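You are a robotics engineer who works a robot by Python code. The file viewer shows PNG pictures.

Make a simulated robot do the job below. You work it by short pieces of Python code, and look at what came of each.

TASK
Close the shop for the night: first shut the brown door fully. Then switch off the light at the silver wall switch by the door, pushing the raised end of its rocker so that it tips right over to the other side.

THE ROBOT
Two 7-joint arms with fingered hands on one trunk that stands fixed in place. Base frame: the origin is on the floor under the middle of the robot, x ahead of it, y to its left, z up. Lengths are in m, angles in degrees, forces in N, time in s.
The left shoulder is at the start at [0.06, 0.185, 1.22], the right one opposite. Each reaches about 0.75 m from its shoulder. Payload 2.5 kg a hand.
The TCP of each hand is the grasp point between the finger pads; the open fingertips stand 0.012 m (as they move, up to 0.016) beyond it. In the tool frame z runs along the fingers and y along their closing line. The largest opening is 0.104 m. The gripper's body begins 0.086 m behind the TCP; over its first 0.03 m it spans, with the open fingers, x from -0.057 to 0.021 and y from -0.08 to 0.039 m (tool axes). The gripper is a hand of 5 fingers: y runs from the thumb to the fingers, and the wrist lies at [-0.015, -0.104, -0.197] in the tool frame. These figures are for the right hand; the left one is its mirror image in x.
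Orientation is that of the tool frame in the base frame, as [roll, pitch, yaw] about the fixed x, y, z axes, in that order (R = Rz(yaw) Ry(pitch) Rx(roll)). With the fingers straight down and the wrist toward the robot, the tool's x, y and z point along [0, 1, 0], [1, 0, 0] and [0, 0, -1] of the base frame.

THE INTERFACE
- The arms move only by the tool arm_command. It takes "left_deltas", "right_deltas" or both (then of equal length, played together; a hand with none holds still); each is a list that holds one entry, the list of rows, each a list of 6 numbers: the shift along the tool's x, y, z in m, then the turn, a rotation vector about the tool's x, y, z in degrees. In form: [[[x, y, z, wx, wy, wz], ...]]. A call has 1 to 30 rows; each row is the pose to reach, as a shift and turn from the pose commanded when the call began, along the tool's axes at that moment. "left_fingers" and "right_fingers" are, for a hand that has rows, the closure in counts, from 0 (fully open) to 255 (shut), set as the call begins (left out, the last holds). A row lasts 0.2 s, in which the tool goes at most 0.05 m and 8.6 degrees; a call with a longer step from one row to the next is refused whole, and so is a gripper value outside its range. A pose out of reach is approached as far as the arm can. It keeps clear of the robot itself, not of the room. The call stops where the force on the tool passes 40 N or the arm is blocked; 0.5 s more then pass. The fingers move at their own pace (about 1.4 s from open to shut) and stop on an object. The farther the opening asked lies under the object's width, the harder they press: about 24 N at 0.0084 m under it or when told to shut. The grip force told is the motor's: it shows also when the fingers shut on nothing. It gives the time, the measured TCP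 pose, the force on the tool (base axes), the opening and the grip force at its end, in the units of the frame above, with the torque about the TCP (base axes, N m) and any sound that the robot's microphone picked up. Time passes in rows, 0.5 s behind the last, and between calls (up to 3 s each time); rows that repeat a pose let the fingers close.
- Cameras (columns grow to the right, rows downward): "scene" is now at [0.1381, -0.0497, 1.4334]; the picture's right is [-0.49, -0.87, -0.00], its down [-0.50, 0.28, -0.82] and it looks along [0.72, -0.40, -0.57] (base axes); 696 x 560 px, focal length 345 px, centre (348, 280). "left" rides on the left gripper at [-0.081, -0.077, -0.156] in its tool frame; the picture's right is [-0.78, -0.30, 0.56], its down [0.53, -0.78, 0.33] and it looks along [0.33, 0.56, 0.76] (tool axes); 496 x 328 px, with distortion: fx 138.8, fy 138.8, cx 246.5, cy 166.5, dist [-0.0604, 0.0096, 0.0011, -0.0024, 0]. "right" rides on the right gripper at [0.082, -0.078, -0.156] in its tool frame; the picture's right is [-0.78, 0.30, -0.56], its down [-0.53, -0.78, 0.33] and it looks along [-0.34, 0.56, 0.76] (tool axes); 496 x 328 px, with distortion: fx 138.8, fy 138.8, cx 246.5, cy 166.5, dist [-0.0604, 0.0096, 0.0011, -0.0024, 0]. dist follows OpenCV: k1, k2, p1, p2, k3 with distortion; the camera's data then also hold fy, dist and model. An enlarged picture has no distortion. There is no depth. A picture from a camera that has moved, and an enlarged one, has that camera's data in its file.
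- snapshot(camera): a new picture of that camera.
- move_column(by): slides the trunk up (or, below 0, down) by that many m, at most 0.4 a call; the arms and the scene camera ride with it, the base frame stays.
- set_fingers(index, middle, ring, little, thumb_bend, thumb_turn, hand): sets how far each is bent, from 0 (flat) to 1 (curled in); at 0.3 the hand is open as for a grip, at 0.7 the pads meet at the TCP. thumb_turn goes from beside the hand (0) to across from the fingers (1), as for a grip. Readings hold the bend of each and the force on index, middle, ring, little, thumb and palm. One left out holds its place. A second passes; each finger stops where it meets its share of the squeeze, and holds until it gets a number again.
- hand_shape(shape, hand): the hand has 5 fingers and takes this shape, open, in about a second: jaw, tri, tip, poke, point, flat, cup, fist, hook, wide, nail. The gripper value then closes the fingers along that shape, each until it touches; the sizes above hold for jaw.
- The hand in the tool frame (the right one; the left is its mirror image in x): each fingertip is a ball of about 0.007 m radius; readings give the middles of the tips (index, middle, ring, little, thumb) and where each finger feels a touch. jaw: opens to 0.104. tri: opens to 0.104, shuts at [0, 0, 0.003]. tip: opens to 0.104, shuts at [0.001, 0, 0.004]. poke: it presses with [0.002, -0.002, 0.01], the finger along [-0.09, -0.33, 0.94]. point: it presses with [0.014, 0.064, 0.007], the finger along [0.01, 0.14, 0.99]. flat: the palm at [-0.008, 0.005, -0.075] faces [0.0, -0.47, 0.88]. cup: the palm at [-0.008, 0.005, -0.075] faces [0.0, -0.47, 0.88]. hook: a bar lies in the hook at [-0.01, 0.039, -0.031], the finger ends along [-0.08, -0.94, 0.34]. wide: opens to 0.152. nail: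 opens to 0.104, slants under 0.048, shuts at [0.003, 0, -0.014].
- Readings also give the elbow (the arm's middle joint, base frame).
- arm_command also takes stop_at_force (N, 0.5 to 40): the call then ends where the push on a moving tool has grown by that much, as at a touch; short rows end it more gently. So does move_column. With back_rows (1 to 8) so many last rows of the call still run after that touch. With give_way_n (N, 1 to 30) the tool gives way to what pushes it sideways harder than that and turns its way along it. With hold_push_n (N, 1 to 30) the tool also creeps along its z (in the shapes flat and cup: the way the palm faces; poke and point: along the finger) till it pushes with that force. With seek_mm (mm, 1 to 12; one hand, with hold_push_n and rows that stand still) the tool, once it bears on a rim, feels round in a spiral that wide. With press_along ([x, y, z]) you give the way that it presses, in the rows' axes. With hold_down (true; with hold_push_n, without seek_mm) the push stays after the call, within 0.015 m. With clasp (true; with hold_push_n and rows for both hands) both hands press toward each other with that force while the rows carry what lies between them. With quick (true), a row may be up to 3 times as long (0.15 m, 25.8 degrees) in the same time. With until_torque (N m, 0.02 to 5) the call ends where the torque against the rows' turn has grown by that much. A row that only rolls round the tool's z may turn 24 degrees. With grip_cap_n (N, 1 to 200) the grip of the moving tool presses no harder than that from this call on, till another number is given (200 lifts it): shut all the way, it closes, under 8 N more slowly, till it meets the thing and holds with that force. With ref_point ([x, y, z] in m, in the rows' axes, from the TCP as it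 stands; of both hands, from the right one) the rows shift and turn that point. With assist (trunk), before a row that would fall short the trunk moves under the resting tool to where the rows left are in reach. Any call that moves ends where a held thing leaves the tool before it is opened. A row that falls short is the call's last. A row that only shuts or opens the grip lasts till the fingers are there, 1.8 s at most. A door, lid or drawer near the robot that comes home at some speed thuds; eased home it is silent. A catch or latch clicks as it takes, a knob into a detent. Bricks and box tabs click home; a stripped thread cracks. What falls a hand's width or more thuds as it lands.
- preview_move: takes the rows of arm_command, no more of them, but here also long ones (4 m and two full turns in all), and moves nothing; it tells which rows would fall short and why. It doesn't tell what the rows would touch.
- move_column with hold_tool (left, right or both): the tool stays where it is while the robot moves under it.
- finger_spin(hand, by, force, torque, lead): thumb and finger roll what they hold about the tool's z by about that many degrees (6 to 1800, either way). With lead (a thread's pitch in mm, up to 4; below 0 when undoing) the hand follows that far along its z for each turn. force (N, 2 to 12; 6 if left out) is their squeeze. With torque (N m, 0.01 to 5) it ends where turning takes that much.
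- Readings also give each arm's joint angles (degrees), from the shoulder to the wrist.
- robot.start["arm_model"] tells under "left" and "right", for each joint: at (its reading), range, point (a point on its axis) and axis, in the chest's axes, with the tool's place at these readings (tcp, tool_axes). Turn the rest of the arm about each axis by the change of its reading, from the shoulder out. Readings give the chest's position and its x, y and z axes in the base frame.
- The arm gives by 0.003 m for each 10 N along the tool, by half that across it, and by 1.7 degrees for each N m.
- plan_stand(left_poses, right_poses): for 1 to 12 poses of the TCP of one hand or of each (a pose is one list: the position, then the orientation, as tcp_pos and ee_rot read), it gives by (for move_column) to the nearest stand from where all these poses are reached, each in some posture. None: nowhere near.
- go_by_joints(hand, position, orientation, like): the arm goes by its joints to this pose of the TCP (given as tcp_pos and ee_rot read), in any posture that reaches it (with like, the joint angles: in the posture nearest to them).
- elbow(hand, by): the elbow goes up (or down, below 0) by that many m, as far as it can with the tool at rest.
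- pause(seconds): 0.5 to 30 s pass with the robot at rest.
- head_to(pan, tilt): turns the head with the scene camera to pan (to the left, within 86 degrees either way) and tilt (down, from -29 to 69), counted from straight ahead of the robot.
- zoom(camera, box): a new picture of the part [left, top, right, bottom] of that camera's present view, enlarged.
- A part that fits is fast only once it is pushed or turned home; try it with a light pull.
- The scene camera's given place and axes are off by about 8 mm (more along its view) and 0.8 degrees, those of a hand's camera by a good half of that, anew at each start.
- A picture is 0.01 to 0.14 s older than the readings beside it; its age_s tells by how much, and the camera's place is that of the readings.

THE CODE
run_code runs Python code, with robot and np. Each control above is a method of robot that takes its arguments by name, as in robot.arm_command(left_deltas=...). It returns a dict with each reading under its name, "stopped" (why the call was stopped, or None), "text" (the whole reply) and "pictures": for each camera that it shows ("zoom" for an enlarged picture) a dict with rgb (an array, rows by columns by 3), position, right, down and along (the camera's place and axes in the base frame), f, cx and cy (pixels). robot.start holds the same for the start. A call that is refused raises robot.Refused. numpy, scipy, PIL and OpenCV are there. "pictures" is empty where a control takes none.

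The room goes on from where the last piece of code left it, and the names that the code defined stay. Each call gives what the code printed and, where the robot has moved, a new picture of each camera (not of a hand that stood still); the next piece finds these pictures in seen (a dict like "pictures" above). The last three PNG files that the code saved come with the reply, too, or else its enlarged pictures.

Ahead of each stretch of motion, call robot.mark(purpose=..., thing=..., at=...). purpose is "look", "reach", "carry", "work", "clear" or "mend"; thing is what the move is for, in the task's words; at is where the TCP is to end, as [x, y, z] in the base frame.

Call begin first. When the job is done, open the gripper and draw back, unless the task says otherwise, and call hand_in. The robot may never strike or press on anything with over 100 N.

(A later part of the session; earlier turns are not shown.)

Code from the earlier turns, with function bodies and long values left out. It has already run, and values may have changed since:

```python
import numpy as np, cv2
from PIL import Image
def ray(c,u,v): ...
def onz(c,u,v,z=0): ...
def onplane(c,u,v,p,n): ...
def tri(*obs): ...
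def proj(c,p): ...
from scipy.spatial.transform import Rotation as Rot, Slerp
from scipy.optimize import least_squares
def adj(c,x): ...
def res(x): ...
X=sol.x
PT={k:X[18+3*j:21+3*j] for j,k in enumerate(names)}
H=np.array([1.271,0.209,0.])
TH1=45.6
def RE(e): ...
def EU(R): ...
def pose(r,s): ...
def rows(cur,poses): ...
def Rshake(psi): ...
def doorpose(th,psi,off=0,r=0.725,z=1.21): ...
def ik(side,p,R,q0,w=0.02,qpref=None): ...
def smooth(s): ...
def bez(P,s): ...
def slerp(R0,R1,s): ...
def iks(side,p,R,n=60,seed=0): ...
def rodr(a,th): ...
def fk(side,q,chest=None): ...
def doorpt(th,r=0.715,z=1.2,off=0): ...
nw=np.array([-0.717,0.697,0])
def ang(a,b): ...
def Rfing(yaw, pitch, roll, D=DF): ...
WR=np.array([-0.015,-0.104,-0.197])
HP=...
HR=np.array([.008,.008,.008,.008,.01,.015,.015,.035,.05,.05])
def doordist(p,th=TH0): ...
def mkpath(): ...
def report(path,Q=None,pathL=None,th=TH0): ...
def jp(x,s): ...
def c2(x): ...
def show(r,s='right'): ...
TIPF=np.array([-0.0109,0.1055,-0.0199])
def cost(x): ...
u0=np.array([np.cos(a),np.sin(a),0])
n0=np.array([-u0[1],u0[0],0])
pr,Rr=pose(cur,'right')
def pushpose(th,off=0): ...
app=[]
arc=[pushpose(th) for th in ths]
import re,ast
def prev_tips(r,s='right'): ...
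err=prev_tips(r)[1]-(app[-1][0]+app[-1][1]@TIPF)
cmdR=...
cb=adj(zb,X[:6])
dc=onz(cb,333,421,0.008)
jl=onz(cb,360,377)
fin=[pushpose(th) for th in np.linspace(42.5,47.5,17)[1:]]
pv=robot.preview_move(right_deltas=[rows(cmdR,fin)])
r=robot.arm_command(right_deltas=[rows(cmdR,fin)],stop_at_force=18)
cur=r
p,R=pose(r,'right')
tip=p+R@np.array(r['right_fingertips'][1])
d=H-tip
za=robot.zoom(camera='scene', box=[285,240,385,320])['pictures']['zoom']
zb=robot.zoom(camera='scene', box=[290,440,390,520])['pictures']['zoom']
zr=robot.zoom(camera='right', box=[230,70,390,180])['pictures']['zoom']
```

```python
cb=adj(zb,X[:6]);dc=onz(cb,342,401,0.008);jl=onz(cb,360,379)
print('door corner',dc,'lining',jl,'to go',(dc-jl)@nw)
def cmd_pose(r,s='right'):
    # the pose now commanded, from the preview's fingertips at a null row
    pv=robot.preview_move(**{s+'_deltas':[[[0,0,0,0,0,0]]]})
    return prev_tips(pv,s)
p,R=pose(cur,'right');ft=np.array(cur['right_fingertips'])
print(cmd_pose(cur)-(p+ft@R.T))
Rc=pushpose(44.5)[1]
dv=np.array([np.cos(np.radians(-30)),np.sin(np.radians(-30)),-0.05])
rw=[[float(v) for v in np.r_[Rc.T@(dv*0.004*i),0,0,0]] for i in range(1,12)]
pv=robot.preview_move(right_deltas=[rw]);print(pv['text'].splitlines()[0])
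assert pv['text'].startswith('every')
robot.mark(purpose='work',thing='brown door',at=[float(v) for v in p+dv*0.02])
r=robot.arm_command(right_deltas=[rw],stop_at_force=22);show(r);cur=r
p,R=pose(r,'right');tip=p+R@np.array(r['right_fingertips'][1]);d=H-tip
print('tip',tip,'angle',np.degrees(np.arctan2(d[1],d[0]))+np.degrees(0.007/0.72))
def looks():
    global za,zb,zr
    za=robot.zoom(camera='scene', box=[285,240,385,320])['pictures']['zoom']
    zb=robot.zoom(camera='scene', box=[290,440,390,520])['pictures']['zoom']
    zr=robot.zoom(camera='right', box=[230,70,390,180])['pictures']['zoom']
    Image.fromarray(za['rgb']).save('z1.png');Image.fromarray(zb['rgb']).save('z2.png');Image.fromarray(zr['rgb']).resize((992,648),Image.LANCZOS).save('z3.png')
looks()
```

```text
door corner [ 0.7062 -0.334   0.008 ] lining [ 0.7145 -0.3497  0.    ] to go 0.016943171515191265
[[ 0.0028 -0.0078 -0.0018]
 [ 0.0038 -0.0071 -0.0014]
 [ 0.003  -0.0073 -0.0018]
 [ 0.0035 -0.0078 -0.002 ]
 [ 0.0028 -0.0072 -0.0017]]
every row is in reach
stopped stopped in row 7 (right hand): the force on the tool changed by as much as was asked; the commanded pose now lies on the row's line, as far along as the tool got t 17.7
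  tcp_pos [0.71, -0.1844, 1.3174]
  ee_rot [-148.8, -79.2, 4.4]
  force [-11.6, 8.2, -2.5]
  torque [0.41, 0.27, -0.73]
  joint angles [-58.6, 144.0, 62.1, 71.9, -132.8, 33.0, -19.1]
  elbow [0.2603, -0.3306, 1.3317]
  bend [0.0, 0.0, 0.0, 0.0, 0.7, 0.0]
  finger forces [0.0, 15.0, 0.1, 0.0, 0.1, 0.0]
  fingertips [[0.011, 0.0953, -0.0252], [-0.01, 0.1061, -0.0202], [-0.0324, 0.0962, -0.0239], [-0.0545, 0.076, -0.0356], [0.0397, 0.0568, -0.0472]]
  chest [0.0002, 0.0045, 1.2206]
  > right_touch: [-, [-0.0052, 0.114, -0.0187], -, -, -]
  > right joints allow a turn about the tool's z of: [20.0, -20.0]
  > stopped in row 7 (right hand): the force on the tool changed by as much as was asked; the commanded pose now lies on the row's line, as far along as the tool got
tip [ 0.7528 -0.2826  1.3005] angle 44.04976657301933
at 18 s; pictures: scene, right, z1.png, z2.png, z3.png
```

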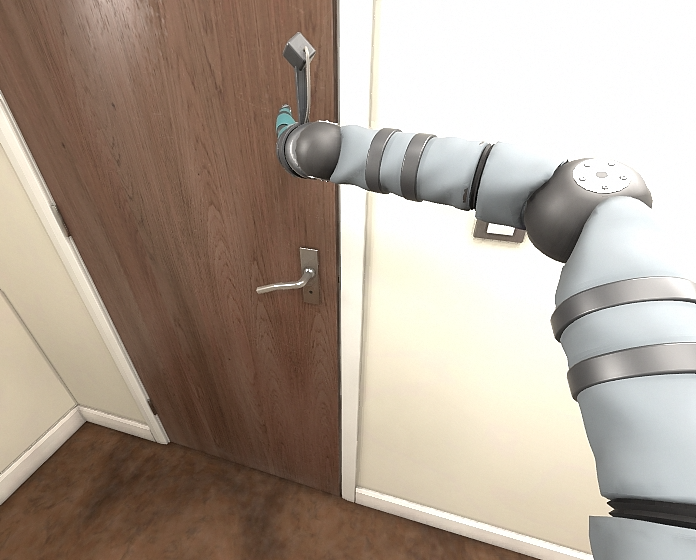

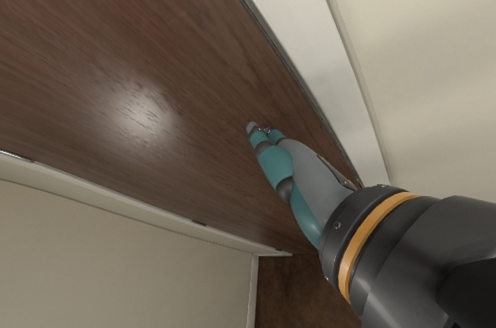

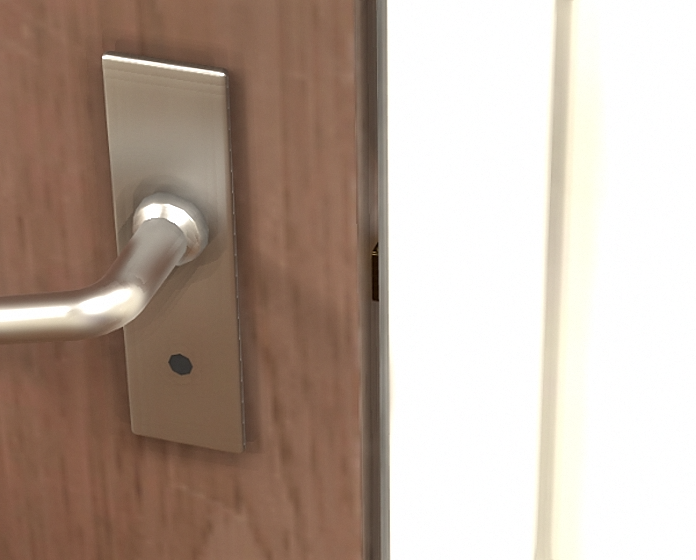

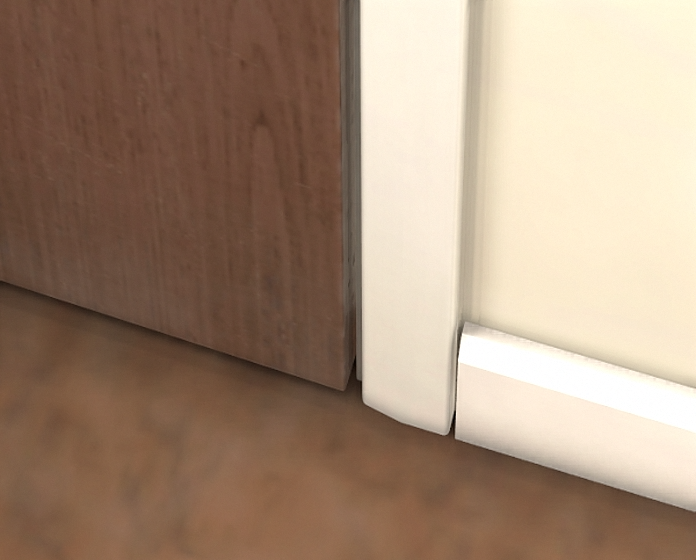

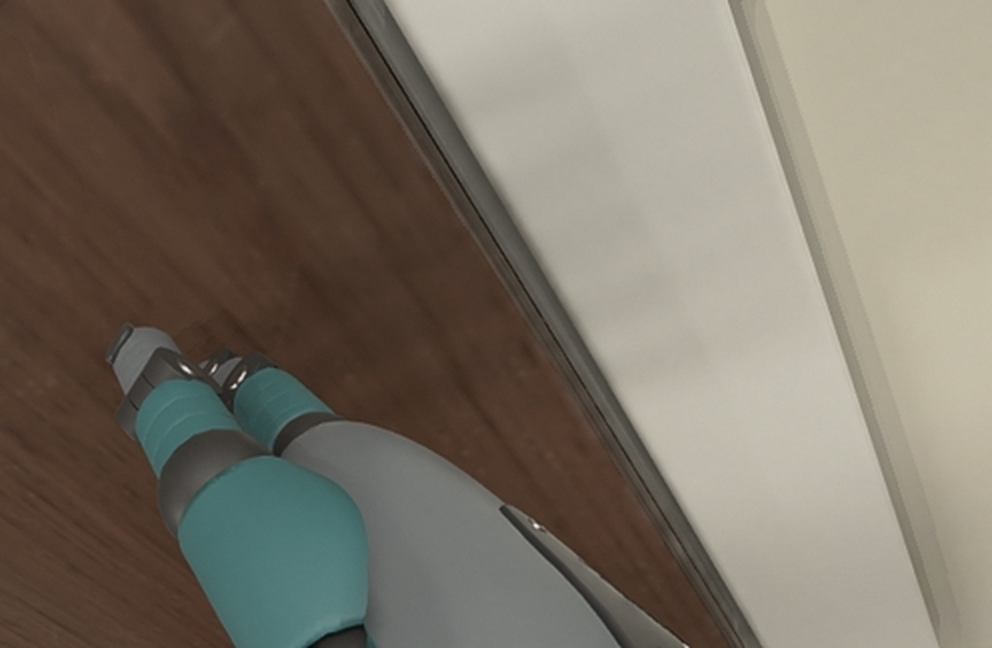

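```python
cb=adj(zb,X[:6]);dc=onz(cb,345,391,0.008);jl=onz(cb,359,380)
print('door corner',dc,'lining',jl,'to go',(dc-jl)@nw)
p,R=pose(cur,'right');ft=np.array(cur['right_fingertips'])
print(cmd_pose(cur)-(p+ft@R.T))
dv=np.array([np.cos(np.radians(-42)),np.sin(np.radians(-42)),0.0])
rw=[[float(v) for v in np.r_[Rc.T@(dv*0.004*i),0,0,0]] for i in range(1,10)]
pv=robot.preview_move(right_deltas=[rw]);print(pv['text'].splitlines()[0])
assert pv['text'].startswith('every')
robot.mark(purpose='work',thing='brown door',at=[float(v) for v in p+dv*0.012])
r=robot.arm_command(right_deltas=[rw],stop_at_force=24);show(r);cur=r
p,R=pose(r,'right');tip=p+R@np.array(r['right_fingertips'][1]);d=H-tip
print('tip',tip,'angle',np.degrees(np.arctan2(d[1],d[0]))+np.degrees(0.007/0.72))
looks()
```

```text
door corner [ 0.7105 -0.3388  0.008 ] lining [ 0.715  -0.3499 -0.    ] to go 0.010980526147478695
[[ 0.0074 -0.0056  0.    ]
 [ 0.0072 -0.0054 -0.0005]
 [ 0.007  -0.007  -0.0001]
 [ 0.006  -0.0073 -0.0012]
 [ 0.0067 -0.0055 -0.0004]]
every row is in reach
stopped stopped in row 6 (right hand): the force on the tool changed by as much as was asked; the commanded pose now lies on the row's line, as far along as the tool got t 19.3
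  tcp_pos [0.7152, -0.1803, 1.3204]
  ee_rot [-141.9, -78.1, -4.5]
  force [-15.6, 15.3, -2.2]
  torque [0.53, 0.38, -1.01]
  joint angles [-58.1, 146.6, 61.3, 69.0, -129.3, 34.7, -19.2]
  elbow [0.2658, -0.3195, 1.3373]
  bend [0.0, 0.0, 0.0, 0.0, 0.7, 0.0]
  finger forces [0.0, 21.7, 0.0, 0.1, 0.0, 0.0]
  fingertips [[0.011, 0.0953, -0.0252], [-0.01, 0.1055, -0.0193], [-0.0324, 0.0962, -0.0239], [-0.0545, 0.076, -0.0356], [0.0397, 0.0568, -0.0472]]
  chest [0.0001, 0.0064, 1.2206]
  > right_touch: [-, [-0.0065, 0.1147, -0.0204], -, -, -]
  > right joints allow a turn about the tool's z of: [10.0, -20.0]
  > stopped in row 6 (right hand): the force on the tool changed by as much as was asked; the commanded pose now lies on the row's line, as far along as the tool got
tip [ 0.7544 -0.2786  1.3003] angle 43.90235403070925
at 19 s; pictures: scene, right, z1.png, z2.png, z3.png
```

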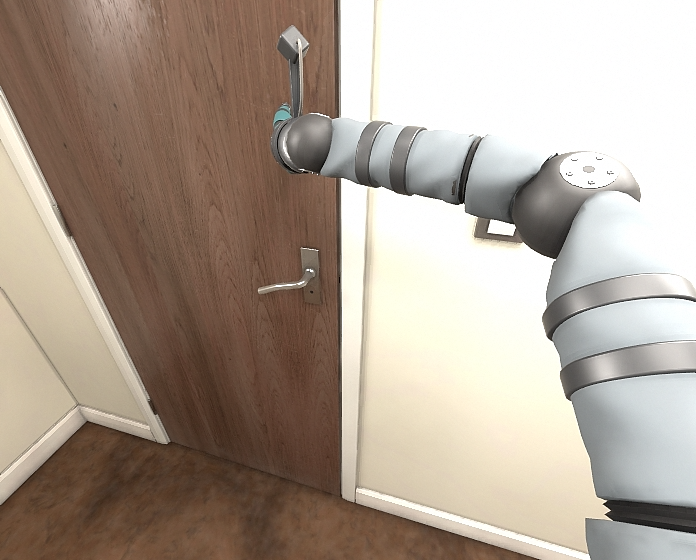

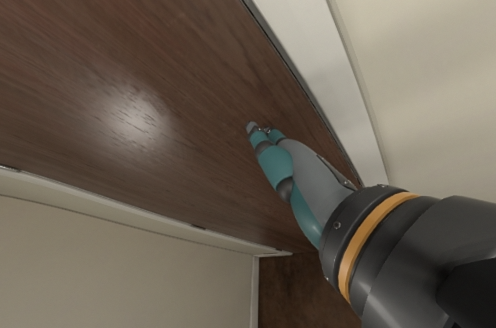

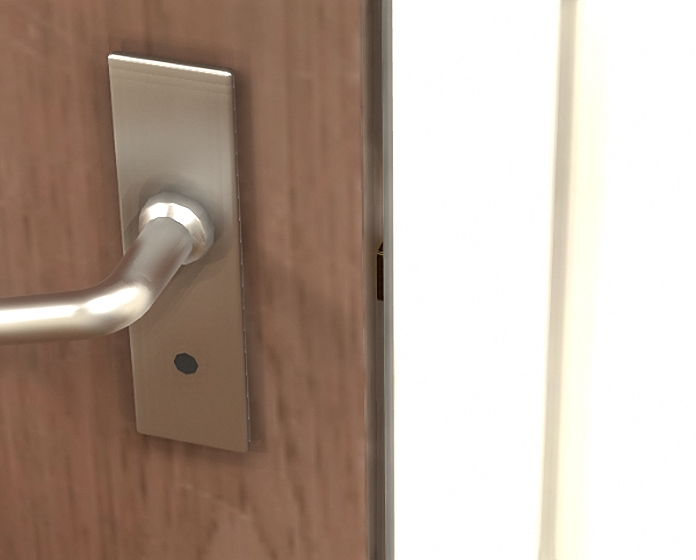

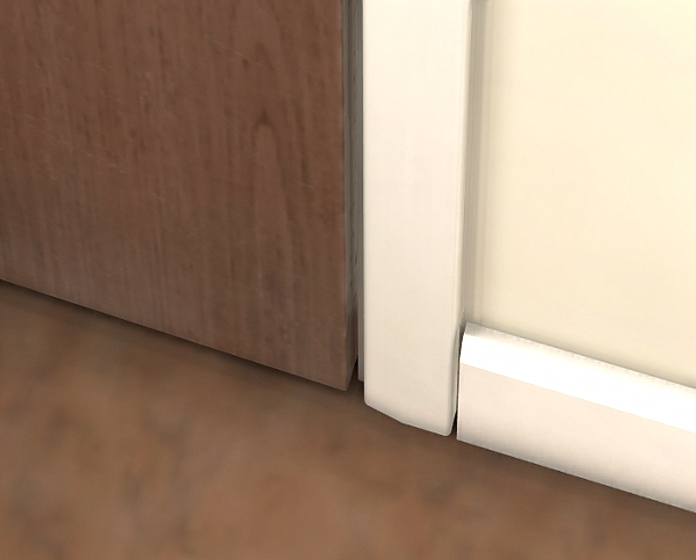

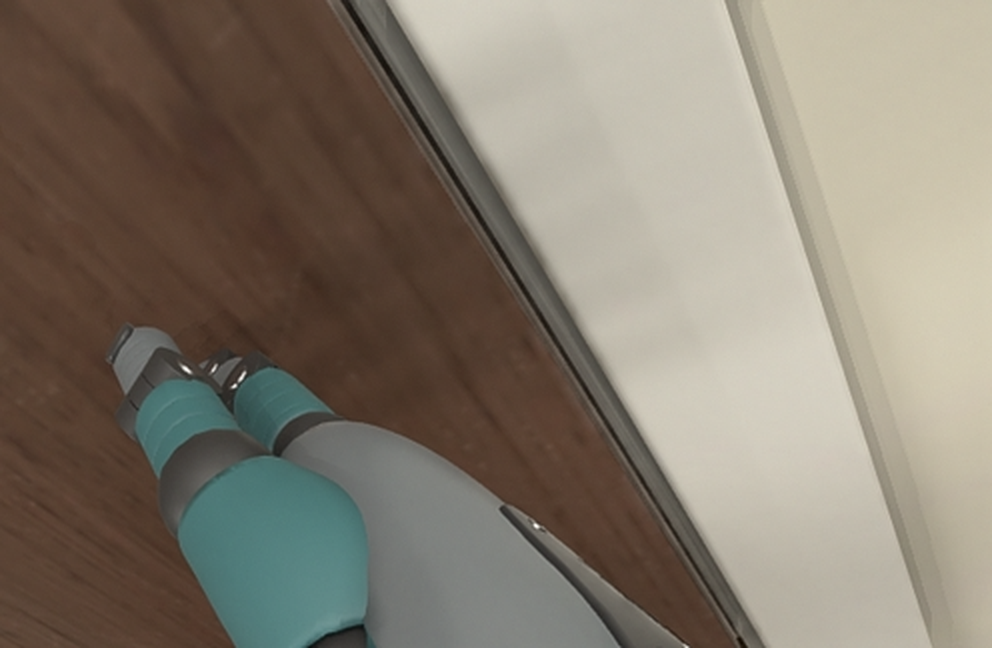

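```python
S3=dict(seen); za3=za
qn=np.array(cur['right_joint angles'],float); CH=np.array(cur['chest position']); CA=np.array(cur['chest axes']).T
p,R=pose(cur,'right');ft=np.array(cur['right_fingertips'])
ct=cmd_pose(cur)
Rk,_=Rot.align_vectors(ct-ct.mean(0),ft-ft.mean(0)); print('cmd orient fit vs Rc',np.degrees((Rk.inv()*Rot.from_matrix(Rc)).magnitude()))
cmdR=((ct-ft@Rc.T).mean(0),Rc); print(cmdR[0],p)
nw=np.array([-np.sin(np.radians(45.1)),np.cos(np.radians(45.1)),0]); tw=np.array([nw[1],-nw[0],0])
# lever in the door frame from earlier views
for k in('htip','hbend','plate_tl','plate_tr','latch'): d=PT[k]-H; print(k,'r %.3f out %.3f z %.3f'%(-d@u0,d@n0,d[2]))
def Rjaw(yaw,pitch,roll=0):
    # palm down, tool z at yaw and pitch (down +)
    R0=np.c_[[0,1,0],[0,0,1],[1,0,0]].astype(float)
    return Rot.from_euler('ZYX',[yaw,pitch,roll],degrees=True).as_matrix()@R0
RB=Rjaw(-20,25); DZ=0.17
G=H-0.645*np.array([np.cos(np.radians(44)),np.sin(np.radians(44)),0])+0.055*nw+[0,0,1.03]
print('grip',G)
for back in (0.12,0):
    pB=G-back*np.array([np.cos(np.radians(-20)),np.sin(np.radians(-20)),0])+[0,0,DZ]
    qB,e=ik('right',pB,RB,np.array([35,10,-30,90,-20,-40,30.]));print(pB,np.round(qB),e)
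    if back: B=(pB,RB); qB0=qB
def interp_report(qa,qb,n=12):
    pa=fk('right',qa)[0];pb=fk('right',qb)[0];u=(pb-pa)/np.linalg.norm(pb-pa)
    for s in np.linspace(0,1,n+1):
        q=qa+(qb-qa)*s;p,R,P=fk('right',q);pts=p+HP@R.T
        tt=np.clip((p-pa)@u,0,np.linalg.norm(pb-pa))
        print('%.2f'%s,np.round(p,3),'wall %.3f dev %.3f sink %.3f head %.3f'%(min((a-H)@nw-b for a,b in zip(pts,HR)),np.linalg.norm(p-pa-tt*u),min(pa[2],pb[2])-p[2],(np.linalg.norm(pts-[0.138,-0.05,1.433],axis=1)-HR).min()),np.round(P[3],2),np.round(R[:,0],1))
RA=Rfing(10,8,-10); wA=np.array([0.31,-0.29,1.29]); A=(wA-RA@WR,RA)
q=qn.copy()
for s in np.linspace(0,1,10)[1:]:
    Rs=slerp(Rc,RA,s); w=(cmdR[0]+Rc@WR)*(1-s)+wA*s
    q,e=ik('right',w-Rs@WR,Rs,q)
print('A',A[0],np.round(q),e);interp_report(q,qB0)
```

```text
cmd orient fit vs Rc 3.329411394930965
[ 0.7153 -0.194   1.3166] [ 0.7152 -0.1803  1.3204]
htip r 0.612 out 0.052 z 1.018
hbend r 0.725 out 0.056 z 1.028
plate_tl r 0.707 out 0.004 z 1.081
plate_tr r 0.747 out 0.004 z 1.082
latch r 0.800 out -0.019 z 1.013
grip [ 0.7681 -0.2002  1.03  ]
[ 0.6553 -0.1592  1.2   ] [ 43.   3. -20.  92. -48. -51.  47.] 0.002198540220775055
[ 0.7681 -0.2002  1.2   ] [ 67.   7. -30.  46. -56. -36.  78.] 0.011309797375319584
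A [ 0.4741 -0.1389  1.3004] [ -41.   99.   53.  123. -112.   11.  -43.] 0.0072294445000268045
0.00 [ 0.474 -0.139  1.3  ] wall 0.212 dev 0.000 sink -0.100 head 0.278 [ 0.1  -0.44  1.26] [ 0.2 -0.1  1. ]
0.08 [ 0.478 -0.202  1.333] wall 0.171 dev 0.071 sink -0.133 head 0.308 [ 0.08 -0.45  1.23] [ 0.2 -0.5  0.9]
0.17 [ 0.476 -0.267  1.355] wall 0.137 dev 0.139 sink -0.155 head 0.338 [ 0.06 -0.45  1.2 ] [ 0.2 -0.8  0.6]
0.25 [ 0.47  -0.331  1.363] wall 0.111 dev 0.202 sink -0.163 head 0.366 [ 0.05 -0.44  1.16] [ 0.2 -0.9  0.3]
0.33 [ 0.465 -0.389  1.355] wall 0.089 dev 0.256 sink -0.155 head 0.390 [ 0.05 -0.43  1.13] [ 0.2 -1.  -0. ]
0.42 [ 0.465 -0.435  1.331] wall 0.073 dev 0.298 sink -0.131 head 0.410 [ 0.06 -0.41  1.09] [ 0.3 -0.9 -0.4]
0.50 [ 0.474 -0.464  1.295] wall 0.062 dev 0.323 sink -0.095 head 0.423 [ 0.08 -0.39  1.06] [ 0.4 -0.7 -0.7]
0.58 [ 0.495 -0.47   1.255] wall 0.055 dev 0.327 sink -0.055 head 0.429 [ 0.1  -0.37  1.03] [ 0.5 -0.3 -0.8]
0.67 [ 0.526 -0.453  1.216] wall 0.054 dev 0.308 sink -0.016 head 0.427 [ 0.13 -0.34  1.02] [ 0.6  0.  -0.8]
0.75 [ 0.565 -0.41   1.187] wall 0.059 dev 0.262 sink 0.013 head 0.417 [ 0.17 -0.3   1.01] [ 0.6  0.3 -0.7]
0.83 [ 0.605 -0.344  1.174] wall 0.071 dev 0.193 sink 0.026 head 0.399 [ 0.2  -0.26  1.01] [ 0.6  0.6 -0.5]
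0.92 [ 0.637 -0.258  1.178] wall 0.097 dev 0.103 sink 0.022 head 0.373 [ 0.23 -0.23  1.02] [ 0.5  0.8 -0.2]
1.00 [ 0.655 -0.159  1.2  ] wall 0.137 dev 0.000 sink 0.000 head 0.342 [ 0.25 -0.19  1.04] [ 0.3  0.9 -0. ]
at 19 s; pictures: scene
```

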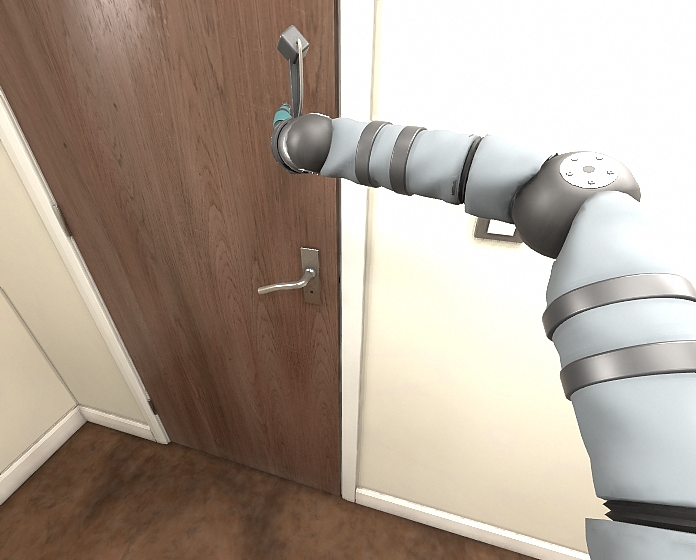

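```python
def commanded(r,s='right'):
    ft=np.array(r[s+'_fingertips']); T=[]
    for row in ([0,0,0],[1,0,0],[0,1,0],[0,0,1]):
        T.append(prev_tips(robot.preview_move(**{s+'_deltas':[[row+[0,0,0]]]}),s))
    M=np.array([(T[i]-T[0]).mean(0) for i in (1,2,3)]).T
    U,_,V=np.linalg.svd(M);R=U@V
    return (T[0]-ft@R.T).mean(0),R
cmdR=commanded(cur);print(cmdR[0],EU(cmdR[1]),EU(Rc),cur['right_ee_rot'])
def path_cost(qa,qb):
    r=[];pa=fk('right',qa)[0];pb=fk('right',qb)[0];L=np.linalg.norm(pb-pa);u=(pb-pa)/L;last=pa
    for s in np.linspace(0,1,11)[1:]:
        q=qa+(qb-qa)*s;p,R,P=fk('right',q);pts=p+HP@R.T
        tt=np.clip((p-pa)@u,0,L)
        r.append(max(0,0.18-min((a-H)@nw-b for a,b in zip(pts,HR)))*100)
        r.append(max(0,np.linalg.norm(p-pa-tt*u)-0.13)*100)
        r.append(max(0,min(pa[2],pb[2])-p[2]-0.02)*100)
        r.append(max(0,0.15-(np.linalg.norm(pts-[0.138,-0.05,1.433],axis=1)-HR).min())*100)
        r.append(max(0,P[5][1]+0.03)*100)
        r+=list((p-last)*20);last=p
    return r
def c3(x,qa):
    p,R,P=fk('right',x)
    r=path_cost(qa,x)+list((p-B[0])*6)+list(Rot.from_matrix(B[1].T@R).as_rotvec()*2)+list((x-qB0)*0.01)
    r.append(max(0,x[1]-50)*0.2); r.append(max(0,x[3]-125)*0.3); r.append(max(0,x[5]+15)*0.2)
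    return np.array(r)
for wA,yaw in (([0.31,-0.29,1.29],10),([0.31,-0.22,1.30],10),([0.33,-0.18,1.31],5)):
    wA=np.array(wA);RA=Rfing(yaw,8,0);q=qn.copy()
    for s in np.linspace(0,1,10)[1:]:
        Rs=slerp(cmdR[1],RA,s); w=(cmdR[0]+cmdR[1]@WR)*(1-s)+wA*s
        q,e=ik('right',w-Rs@WR,Rs,q)
    s=least_squares(c3,[20,20,-40,120,-30,-30,50.],args=(q,),x_scale=30,max_nfev=40)
    print('A',np.round(q),'B',np.round(s.x),s.cost,np.round(EU(fk('right',s.x)[1])),np.round(EU(RB)));interp_report(q,s.x,8)
```

```text
[ 0.7206 -0.1929  1.3195] [-146.7552  -78.9274    1.511 ] [-155.9987  -79.7312   13.9781] [-141.9, -78.1, -4.5]
A [ -35.  100.   46.  123. -101.   13.  -62.] B [ 18.  51. -33. 127. -69. -53.  87.] 3.091342684648132 [91. 10. 79.] [115.  -0.  70.]
0.00 [ 0.47  -0.135  1.279] wall 0.215 dev 0.000 sink -0.076 head 0.273 [ 0.1  -0.44  1.27] [0.1 0.  1. ]
0.12 [ 0.47  -0.167  1.298] wall 0.205 dev 0.036 sink -0.095 head 0.301 [ 0.09 -0.45  1.24] [ 0.3 -0.4  0.8]
0.25 [ 0.471 -0.204  1.309] wall 0.190 dev 0.070 sink -0.105 head 0.321 [ 0.07 -0.45  1.21] [ 0.4 -0.8  0.5]
0.38 [ 0.473 -0.239  1.307] wall 0.174 dev 0.096 sink -0.104 head 0.332 [ 0.07 -0.44  1.19] [ 0.5 -0.9 -0. ]
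0.50 [ 0.477 -0.265  1.293] wall 0.184 dev 0.106 sink -0.090 head 0.341 [ 0.07 -0.44  1.15] [ 0.6 -0.7 -0.5]
0.62 [ 0.483 -0.277  1.27 ] wall 0.219 dev 0.100 sink -0.067 head 0.347 [ 0.07 -0.43  1.13] [ 0.6 -0.2 -0.8]
0.75 [ 0.491 -0.271  1.244] wall 0.257 dev 0.077 sink -0.041 head 0.350 [ 0.09 -0.42  1.1 ] [ 0.5  0.3 -0.8]
0.88 [ 0.499 -0.246  1.22 ] wall 0.259 dev 0.043 sink -0.017 head 0.349 [ 0.11 -0.4   1.08] [ 0.4  0.7 -0.6]
1.00 [ 0.505 -0.207  1.203] wall 0.245 dev 0.000 sink 0.000 head 0.344 [ 0.13 -0.38  1.06] [ 0.2  1.  -0.2]
A [ -52.  111.   66.  128. -140.   23.  -18.] B [ 16.  51. -30. 126. -71. -49.  94.] 3.105935111695832 [91.  7. 82.] [115.  -0.  70.]
0.00 [ 0.47  -0.065  1.289] wall 0.264 dev 0.000 sink -0.081 head 0.226 [ 0.15 -0.42  1.29] [0.1 0.  1. ]
0.12 [ 0.47  -0.108  1.292] wall 0.247 dev 0.025 sink -0.083 head 0.256 [ 0.12 -0.43  1.27] [ 0.4 -0.4  0.9]
0.25 [ 0.469 -0.151  1.297] wall 0.214 dev 0.052 sink -0.089 head 0.285 [ 0.09 -0.44  1.25] [ 0.5 -0.7  0.5]
0.38 [ 0.468 -0.191  1.3  ] wall 0.189 dev 0.076 sink -0.092 head 0.307 [ 0.07 -0.45  1.22] [ 0.6 -0.8  0. ]
0.50 [ 0.469 -0.227  1.295] wall 0.193 dev 0.091 sink -0.087 head 0.320 [ 0.06 -0.44  1.18] [ 0.6 -0.6 -0.5]
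0.62 [ 0.473 -0.251  1.281] wall 0.223 dev 0.091 sink -0.072 head 0.330 [ 0.07 -0.44  1.15] [ 0.6 -0.2 -0.8]
0.75 [ 0.482 -0.259  1.258] wall 0.258 dev 0.076 sink -0.050 head 0.338 [ 0.08 -0.42  1.11] [ 0.5  0.3 -0.8]
0.88 [ 0.495 -0.245  1.233] wall 0.263 dev 0.046 sink -0.024 head 0.347 [ 0.1  -0.4   1.08] [ 0.3  0.8 -0.5]
1.00 [ 0.508 -0.208  1.208] wall 0.237 dev 0.000 sink 0.000 head 0.348 [ 0.13 -0.38  1.06] [ 0.1  1.  -0.1]
A [ -56.  122.   71.  123. -147.   32.   -7.] B [ 17.  51. -29. 126. -68. -50.  93.] 3.4020766025857023 [91.  6. 81.] [115.  -0.  70.]
0.00 [ 0.503 -0.04   1.299] wall 0.257 dev 0.000 sink -0.086 head 0.212 [ 0.19 -0.4   1.31] [0.1 0.  1. ]
0.12 [ 0.503 -0.094  1.291] wall 0.232 dev 0.017 sink -0.078 head 0.243 [ 0.15 -0.42  1.3 ] [ 0.4 -0.3  0.9]
0.25 [ 0.498 -0.144  1.291] wall 0.212 dev 0.039 sink -0.077 head 0.274 [ 0.12 -0.43  1.28] [ 0.5 -0.7  0.5]
0.38 [ 0.491 -0.188  1.292] wall 0.182 dev 0.061 sink -0.079 head 0.305 [ 0.09 -0.44  1.25] [ 0.6 -0.8  0.1]
0.50 [ 0.485 -0.226  1.29 ] wall 0.183 dev 0.077 sink -0.076 head 0.324 [ 0.07 -0.45  1.21] [ 0.6 -0.7 -0.4]
0.62 [ 0.483 -0.253  1.28 ] wall 0.212 dev 0.081 sink -0.067 head 0.335 [ 0.07 -0.44  1.17] [ 0.6 -0.3 -0.8]
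0.75 [ 0.486 -0.264  1.262] wall 0.250 dev 0.072 sink -0.049 head 0.342 [ 0.07 -0.43  1.12] [ 0.5  0.3 -0.8]
0.88 [ 0.497 -0.254  1.238] wall 0.256 dev 0.046 sink -0.025 head 0.348 [ 0.1  -0.41  1.09] [ 0.4  0.8 -0.5]
1.00 [ 0.51  -0.217  1.213] wall 0.228 dev 0.000 sink 0.000 head 0.345 [ 0.13 -0.38  1.06] [ 0.1  1.  -0.1]
at 19 s; pictures: scene
```

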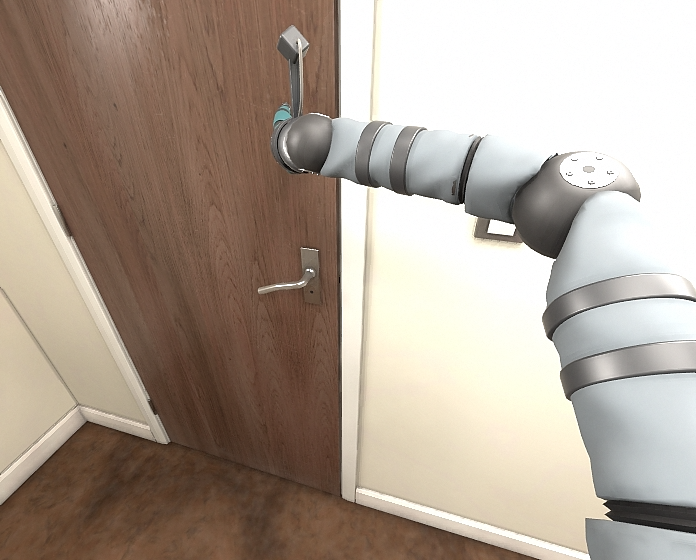

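```python
wA=np.array([0.315,-0.215,1.30]);RA=Rfing(8,8,-5)
wc=cmdR[0]+cmdR[1]@WR
N=11;ret=[]
for i in range(1,N+1):
    s=smooth(i/N)*0.7+0.3*i/N; Rs=slerp(cmdR[1],RA,s); w=bez([wc,wc+[-0.09,-0.005,-0.01],wA],s); ret.append((w-Rs@WR,Rs))
for p,R in ret[:4]: print(p+R@TIPF,(p+R@TIPF-H)@nw)
pv=robot.preview_move(right_deltas=[rows(cmdR,ret)]);print(pv['text'].splitlines()[0])
assert pv['text'].startswith('every')
robot.mark(purpose='mend',thing='brown door',at=[float(v) for v in ret[-1][0]])
r=robot.arm_command(right_deltas=[rows(cmdR,ret)]);show(r);cur=r;print(ret[-1][0])
za=robot.zoom(camera='scene', box=[235,230,365,330])['pictures']['zoom']
zb=robot.zoom(camera='scene', box=[290,440,390,520])['pictures']['zoom']
zl=robot.zoom(camera='left', box=[330,30,450,120])['pictures']['zoom']
Image.fromarray(za['rgb']).save('z1.png');Image.fromarray(zb['rgb']).save('z2.png');Image.fromarray(zl['rgb']).resize((992,648),Image.LANCZOS).save('z3.png')
```

```text
[ 0.7556 -0.2843  1.3001] 0.016904369690566523
[ 0.7452 -0.273   1.2988] 0.032183737217332135
[ 0.7309 -0.2579  1.2969] 0.053021191959825235
[ 0.7128 -0.2398  1.2943] 0.0785615483032839
every row is in reach
stopped None t 22.0
  tcp_pos [0.4835, -0.0692, 1.2991]
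  ee_rot [-88.9, -80.7, -21.7]
  force [0.5, 0.1, -0.3]
  torque [0.03, 0.02, 0.02]
  joint angles [-55.0, 113.2, 70.6, 128.2, -145.9, 27.7, -7.4]
  elbow [0.1647, -0.4295, 1.284]
  bend [0.0, 0.01, 0.0, 0.0, 0.7, 0.0]
  finger forces [0.0, 0.0, 0.0, 0.0, 0.1, 0.0]
  fingertips [[0.011, 0.0953, -0.0252], [-0.0101, 0.103, -0.015], [-0.0324, 0.0962, -0.0239], [-0.0545, 0.076, -0.0356], [0.0397, 0.0568, -0.0472]]
  chest [0.0041, 0.0015, 1.2199]
  > right joints allow a turn about the tool's z of: [360.0, -10.0]
  > heard: thud
[ 0.4824 -0.0673  1.2999]
at 22 s; pictures: scene, right, left, z1.png, z2.png, z3.png
```

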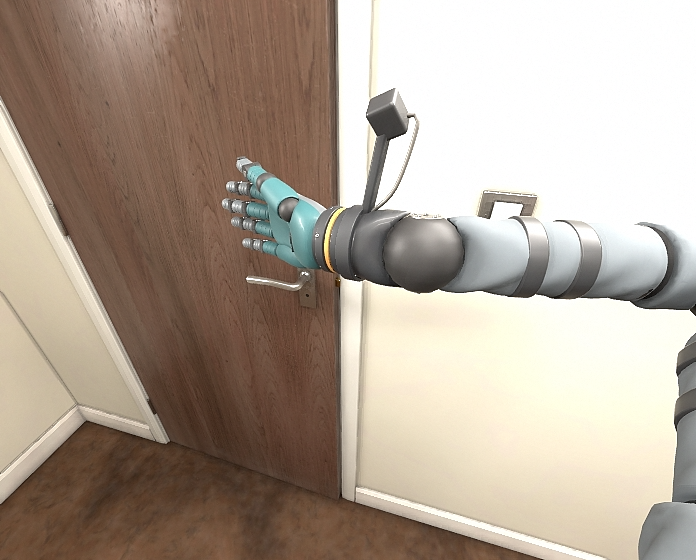

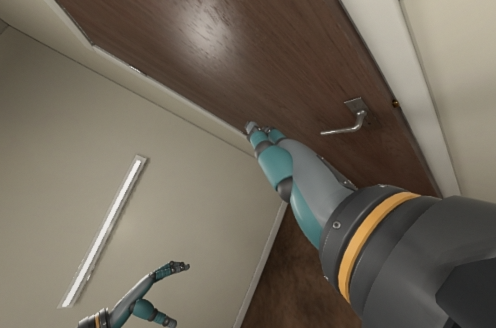

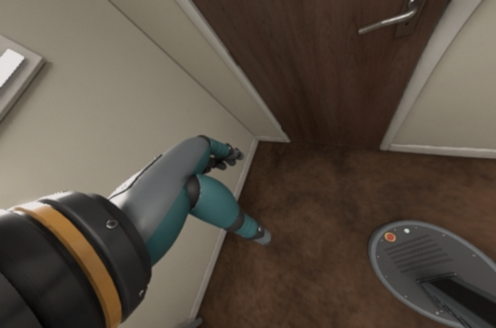

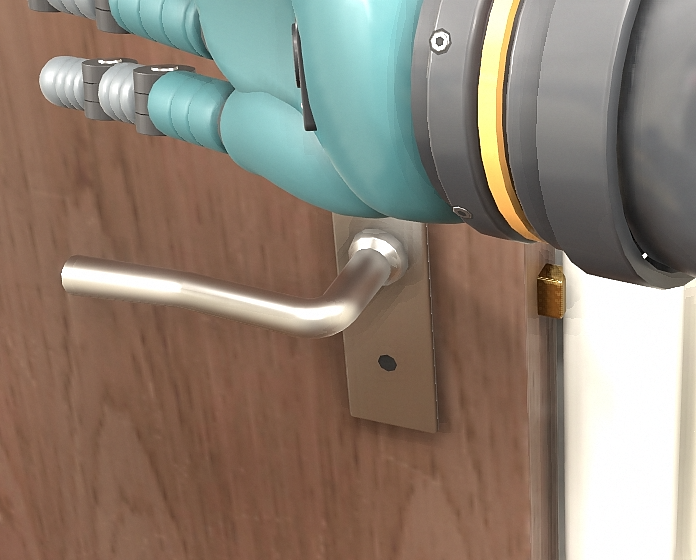

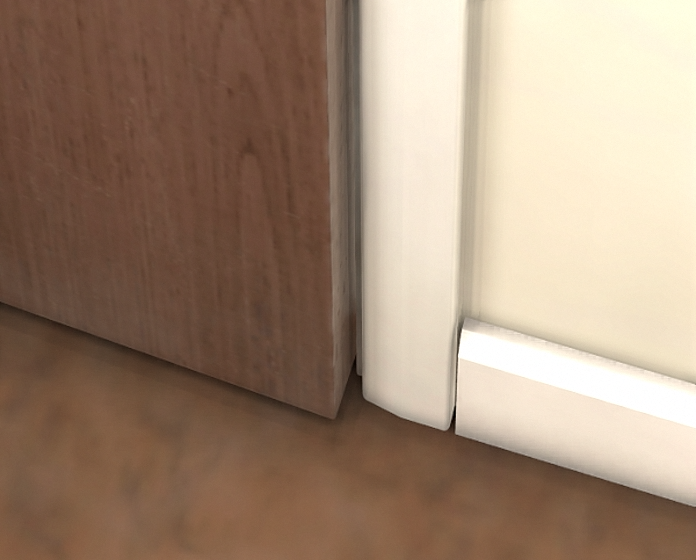

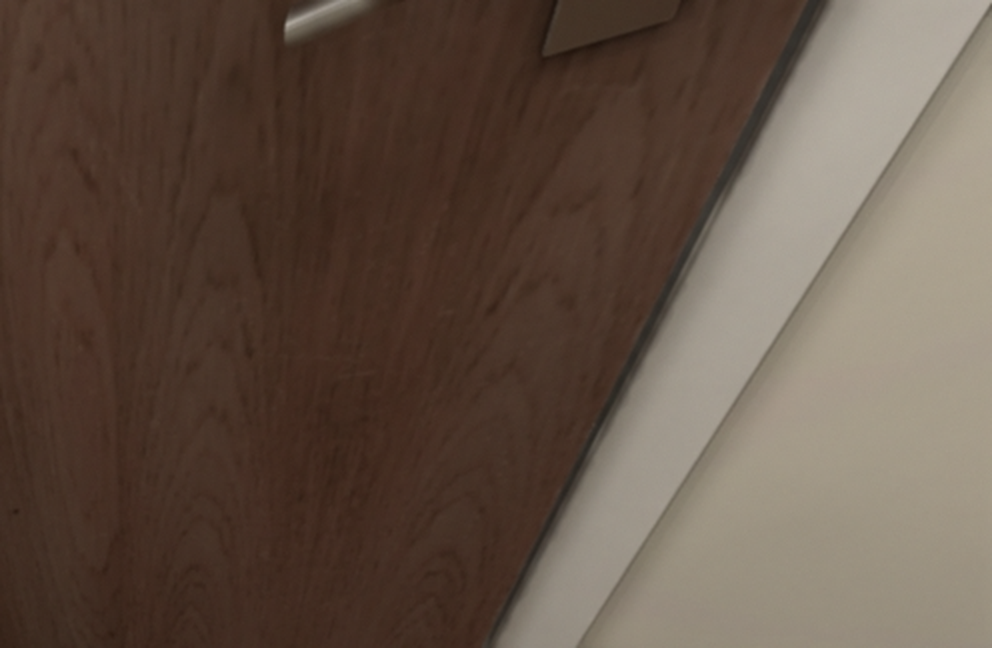

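```python
S4=dict(seen); za4=za; zb4=zb
zr4=robot.zoom(camera='right', box=[310,80,410,146])['pictures']['zoom']
zl4=robot.zoom(camera='left', box=[345,0,445,66])['pictures']['zoom']
Image.fromarray(zr4['rgb']).resize((992,648),Image.LANCZOS).save('z1.png');Image.fromarray(zl4['rgb']).resize((992,648),Image.LANCZOS).save('z2.png')
```

```text
at 22 s; pictures: z1.png, z2.png
```

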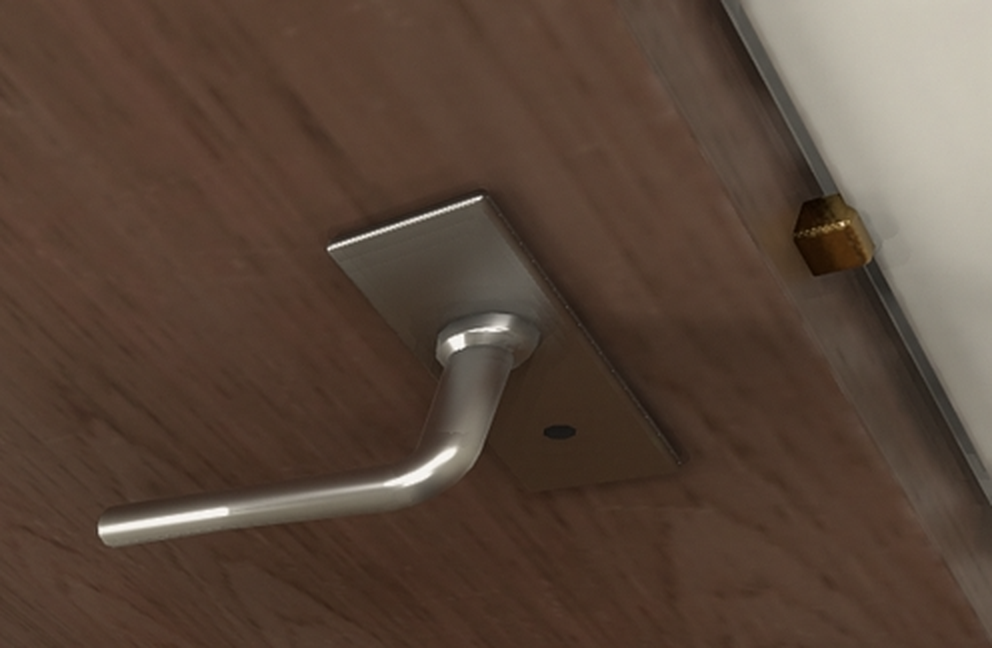

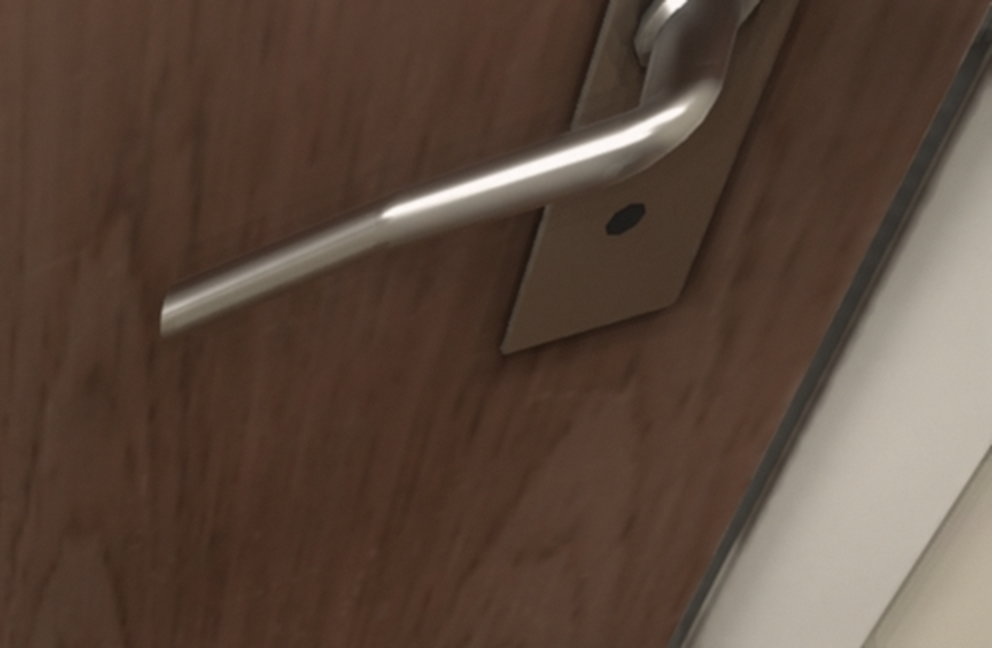

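```python
O={'key':[(za4,387,363),(zr4,559/2,432/2),(zl4,626/2,219/2)],
   'pbr':[(za4,436,432),(zr4,679/2,465/2),(zl4,674/2,303/2)],
   'pbl':[(za4,351,415),(zr4,530/2,491/2),(zl4,504/2,353/2)],
   'tip':[(za4,68,274),(zr4,106/2,528/2),(zl4,166/2,314/2)],
   'kink':[(za4,183,289),(zr4,228/2,511/2),(zl4,384/2,224/2)],
   'bend':[(za4,328,317),(zr4,433/2,476/2),(zl4,670/2,125/2)]}
cb=adj(zb4,X[:6]);dc=onz(cb,334,418,0.008);jl=onz(cb,360,376);print('to go',(dc-jl)@nw)
for k,o in O.items():
    p,e=tri(*o); p2,e2=tri(*o[1:]); p3,e3=tri((adj(o[0][0],X[:6]),)+o[0][1:],(adj(o[2][0],X[6:12]),)+o[2][1:],o[1])
    print(k,p,np.round(e,4),'| hands',p2,np.round(e2,4),'| adj',p3,np.round(e3,4),'r %.3f out %.3f'%(-(p3-H)@tw,(p3-H)@nw))
qa=np.array(cur['right_joint angles'],float); CH=np.array(cur['chest position']); CA=np.array(cur['chest axes']).T
s=least_squares(c3,[16,51,-30,126,-71,-49,94.],args=(qa,),x_scale=30,max_nfev=40);qB=s.x
print(np.round(qB),np.round(EU(fk('right',qB)[1])));interp_report(qa,qB,10)
```

```text
to go 0.02784050801612671
key [ 0.7263 -0.2712  0.9759] [0.0116 0.0024 0.0094] | hands [ 0.7251 -0.2699  0.9855] [0.0029 0.0029] | adj [ 0.7291 -0.2733  0.9749] [0.0031 0.002  0.0019] r 0.724 out 0.043
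pbr [ 0.7143 -0.2867  0.9416] [0.0118 0.0032 0.0089] | hands [ 0.713  -0.2853  0.9518] [0.0021 0.0021] | adj [ 0.7171 -0.2888  0.9405] [0.0029 0.0013 0.0022] r 0.744 out 0.041
pbl [ 0.7415 -0.2587  0.9426] [0.0117 0.0024 0.0095] | hands [ 0.7401 -0.2575  0.9525] [0.003 0.003] | adj [ 0.7444 -0.2607  0.9415] [0.0031 0.002  0.0019] r 0.704 out 0.041
tip [ 0.7778 -0.1594  1.027 ] [0.0112 0.0023 0.009 ] | hands [ 0.7772 -0.1598  1.0345] [0.003 0.003] | adj [ 0.7805 -0.161   1.0261] [0.0034 0.0021 0.0018] r 0.608 out 0.086
kink [ 0.7341 -0.1923  1.0346] [0.0108 0.0025 0.0086] | hands [ 0.7332 -0.1915  1.0426] [0.0028 0.0028] | adj [ 0.7366 -0.1938  1.0338] [0.0037 0.0018 0.0025] r 0.663 out 0.094
bend [ 0.694  -0.2356  1.0307] [0.0104 0.0023 0.0085] | hands [ 0.6929 -0.2341  1.0391] [0.0027 0.0027] | adj [ 0.6964 -0.2372  1.03  ] [0.0033 0.0016 0.0024] r 0.722 out 0.092
[ 18.  51. -31. 126. -70. -50.  94.] [91.  6. 82.]
0.00 [ 0.48  -0.065  1.3  ] wall 0.257 dev 0.000 sink -0.089 head 0.222 [ 0.17 -0.42  1.29] [ 0.1 -0.1  1. ]
0.10 [ 0.481 -0.101  1.295] wall 0.242 dev 0.015 sink -0.083 head 0.247 [ 0.14 -0.43  1.28] [ 0.3 -0.3  0.9]
0.20 [ 0.479 -0.136  1.294] wall 0.228 dev 0.034 sink -0.083 head 0.272 [ 0.11 -0.44  1.26] [ 0.5 -0.6  0.6]
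0.30 [ 0.477 -0.169  1.295] wall 0.197 dev 0.054 sink -0.084 head 0.296 [ 0.09 -0.45  1.24] [ 0.6 -0.8  0.3]
0.40 [ 0.475 -0.2    1.296] wall 0.183 dev 0.072 sink -0.084 head 0.313 [ 0.08 -0.45  1.21] [ 0.6 -0.8 -0.1]
0.50 [ 0.474 -0.227  1.293] wall 0.189 dev 0.084 sink -0.081 head 0.323 [ 0.07 -0.45  1.19] [ 0.6 -0.6 -0.5]
0.60 [ 0.476 -0.248  1.284] wall 0.211 dev 0.089 sink -0.073 head 0.332 [ 0.07 -0.44  1.15] [ 0.6 -0.3 -0.7]
0.70 [ 0.481 -0.26   1.27 ] wall 0.246 dev 0.083 sink -0.059 head 0.335 [ 0.08 -0.43  1.12] [ 0.6  0.1 -0.8]
0.80 [ 0.49  -0.259  1.252] wall 0.255 dev 0.066 sink -0.041 head 0.347 [ 0.09 -0.42  1.1 ] [ 0.5  0.5 -0.7]
0.90 [ 0.502 -0.243  1.231] wall 0.250 dev 0.039 sink -0.020 head 0.351 [ 0.11 -0.4   1.07] [ 0.3  0.8 -0.4]
1.00 [ 0.514 -0.212  1.211] wall 0.229 dev 0.000 sink 0.000 head 0.350 [ 0.13 -0.38  1.06] [ 0.1  1.  -0.1]
at 22 s; pictures: none, as the robot has not moved
```

```python
pB,RBj,_=fk('right',qB)
robot.mark(purpose='mend',thing='handle of the brown door',at=[float(v) for v in pB])
r=robot.go_by_joints(hand='right',position=[float(v) for v in pB],orientation=[float(v) for v in EU(RBj)],like=[float(v) for v in qB]);show(r);cur=r
if r['stopped'] is None and np.abs(np.array(r['right_joint angles'])-qB).max()<25:
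    robot.mark(purpose='reach',thing='handle of the brown door',at=[float(pB[0]),float(pB[1]),float(pB[2]-0.15)])
    r=robot.move_column(by=-0.15);print(r['stopped'])
    r=robot.hand_shape(shape='jaw',hand='right');show(r);cur=r
```

```text
Traceback (most recent call last):
  File "code26", line 4, in <module>
    r=robot.go_by_joints(hand='right',position=[float(v) for v in pB],orientation=[float(v) for v in EU(RBj)],like=[float(v) for v in qB]);show(r);cur=r
Refused: it found no way there; nothing moved
at 22 s; pictures: scene
```

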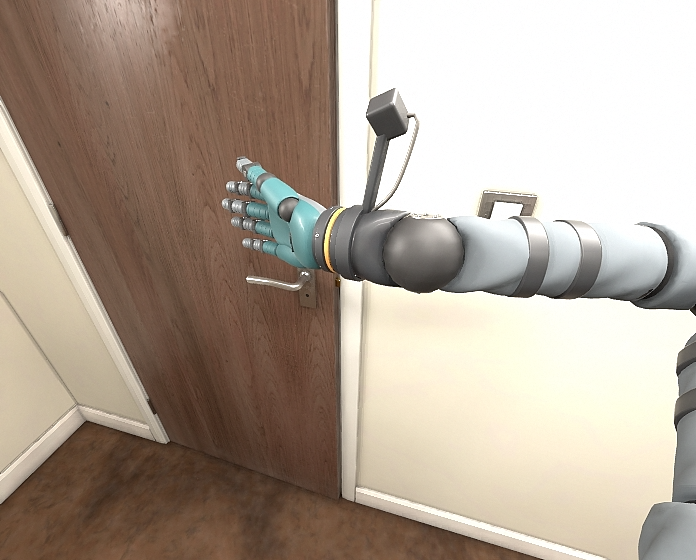

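```python
def clear(qa,qb):
    w=[];dv=[];pa=fk('right',qa)[0];pb=fk('right',qb)[0]
    for s in np.linspace(0,1,21):
        p,R,P=fk('right',qa+(qb-qa)*s);pts=p+HP@R.T
        w.append(min((a-H)@nw-b for a,b in zip(pts,HR)));dv.append(np.linalg.norm(p-(pa+(pb-pa)*s)))
    return min(w),max(dv)
cands=[[18,51,-40,118,-60,-40,88],[25,45,-45,120,-40,-35,70],[25,55,-50,120,-60,-25,90],[30,50,-55,118,-30,-25,70],[20,60,-45,122,-80,-30,100]]
done=False
for c in cands:
    c=np.array(c,float);w,dv=clear(qa,c);p,R,P=fk('right',c);print(c,np.round(p,3),np.round(EU(R)),'wall %.3f dev %.3f'%(w,dv))
    if w<0.16: continue
    robot.mark(purpose='mend',thing='handle of the brown door',at=[float(v) for v in p])
    try:
        r=robot.go_by_joints(hand='right',position=[float(v) for v in p],orientation=[float(v) for v in EU(R)],like=[float(v) for v in c]);show(r);cur=r;done=True;break
    except robot.Refused as e: print('  refused',e)
```

```text
[ 18.  51. -40. 118. -60. -40.  88.] [ 0.538 -0.175  1.083] [111.  15.  93.] wall 0.168 dev 0.144
stopped None t 25.7
  tcp_pos [0.5379, -0.1748, 1.0832]
  ee_rot [110.7, 14.3, 93.2]
  force [-0.9, 1.3, -0.9]
  torque [0.0, -0.03, 0.01]
  joint angles [15.4, 48.9, -36.6, 118.8, -59.2, -38.3, 84.9]
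  elbow [0.1242, -0.3814, 1.0454]
  bend [0.0, 0.01, 0.0, 0.0, 0.7, 0.0]
  finger forces [0.0, 0.1, 0.0, 0.0, 0.0, 0.0]
  fingertips [[0.011, 0.0953, -0.0252], [-0.0101, 0.103, -0.015], [-0.0323, 0.0985, -0.0244], [-0.0545, 0.076, -0.0356], [0.0404, 0.0564, -0.0472]]
  chest [0.0038, 0.001, 1.2205]
at 26 s; pictures: scene, right
```

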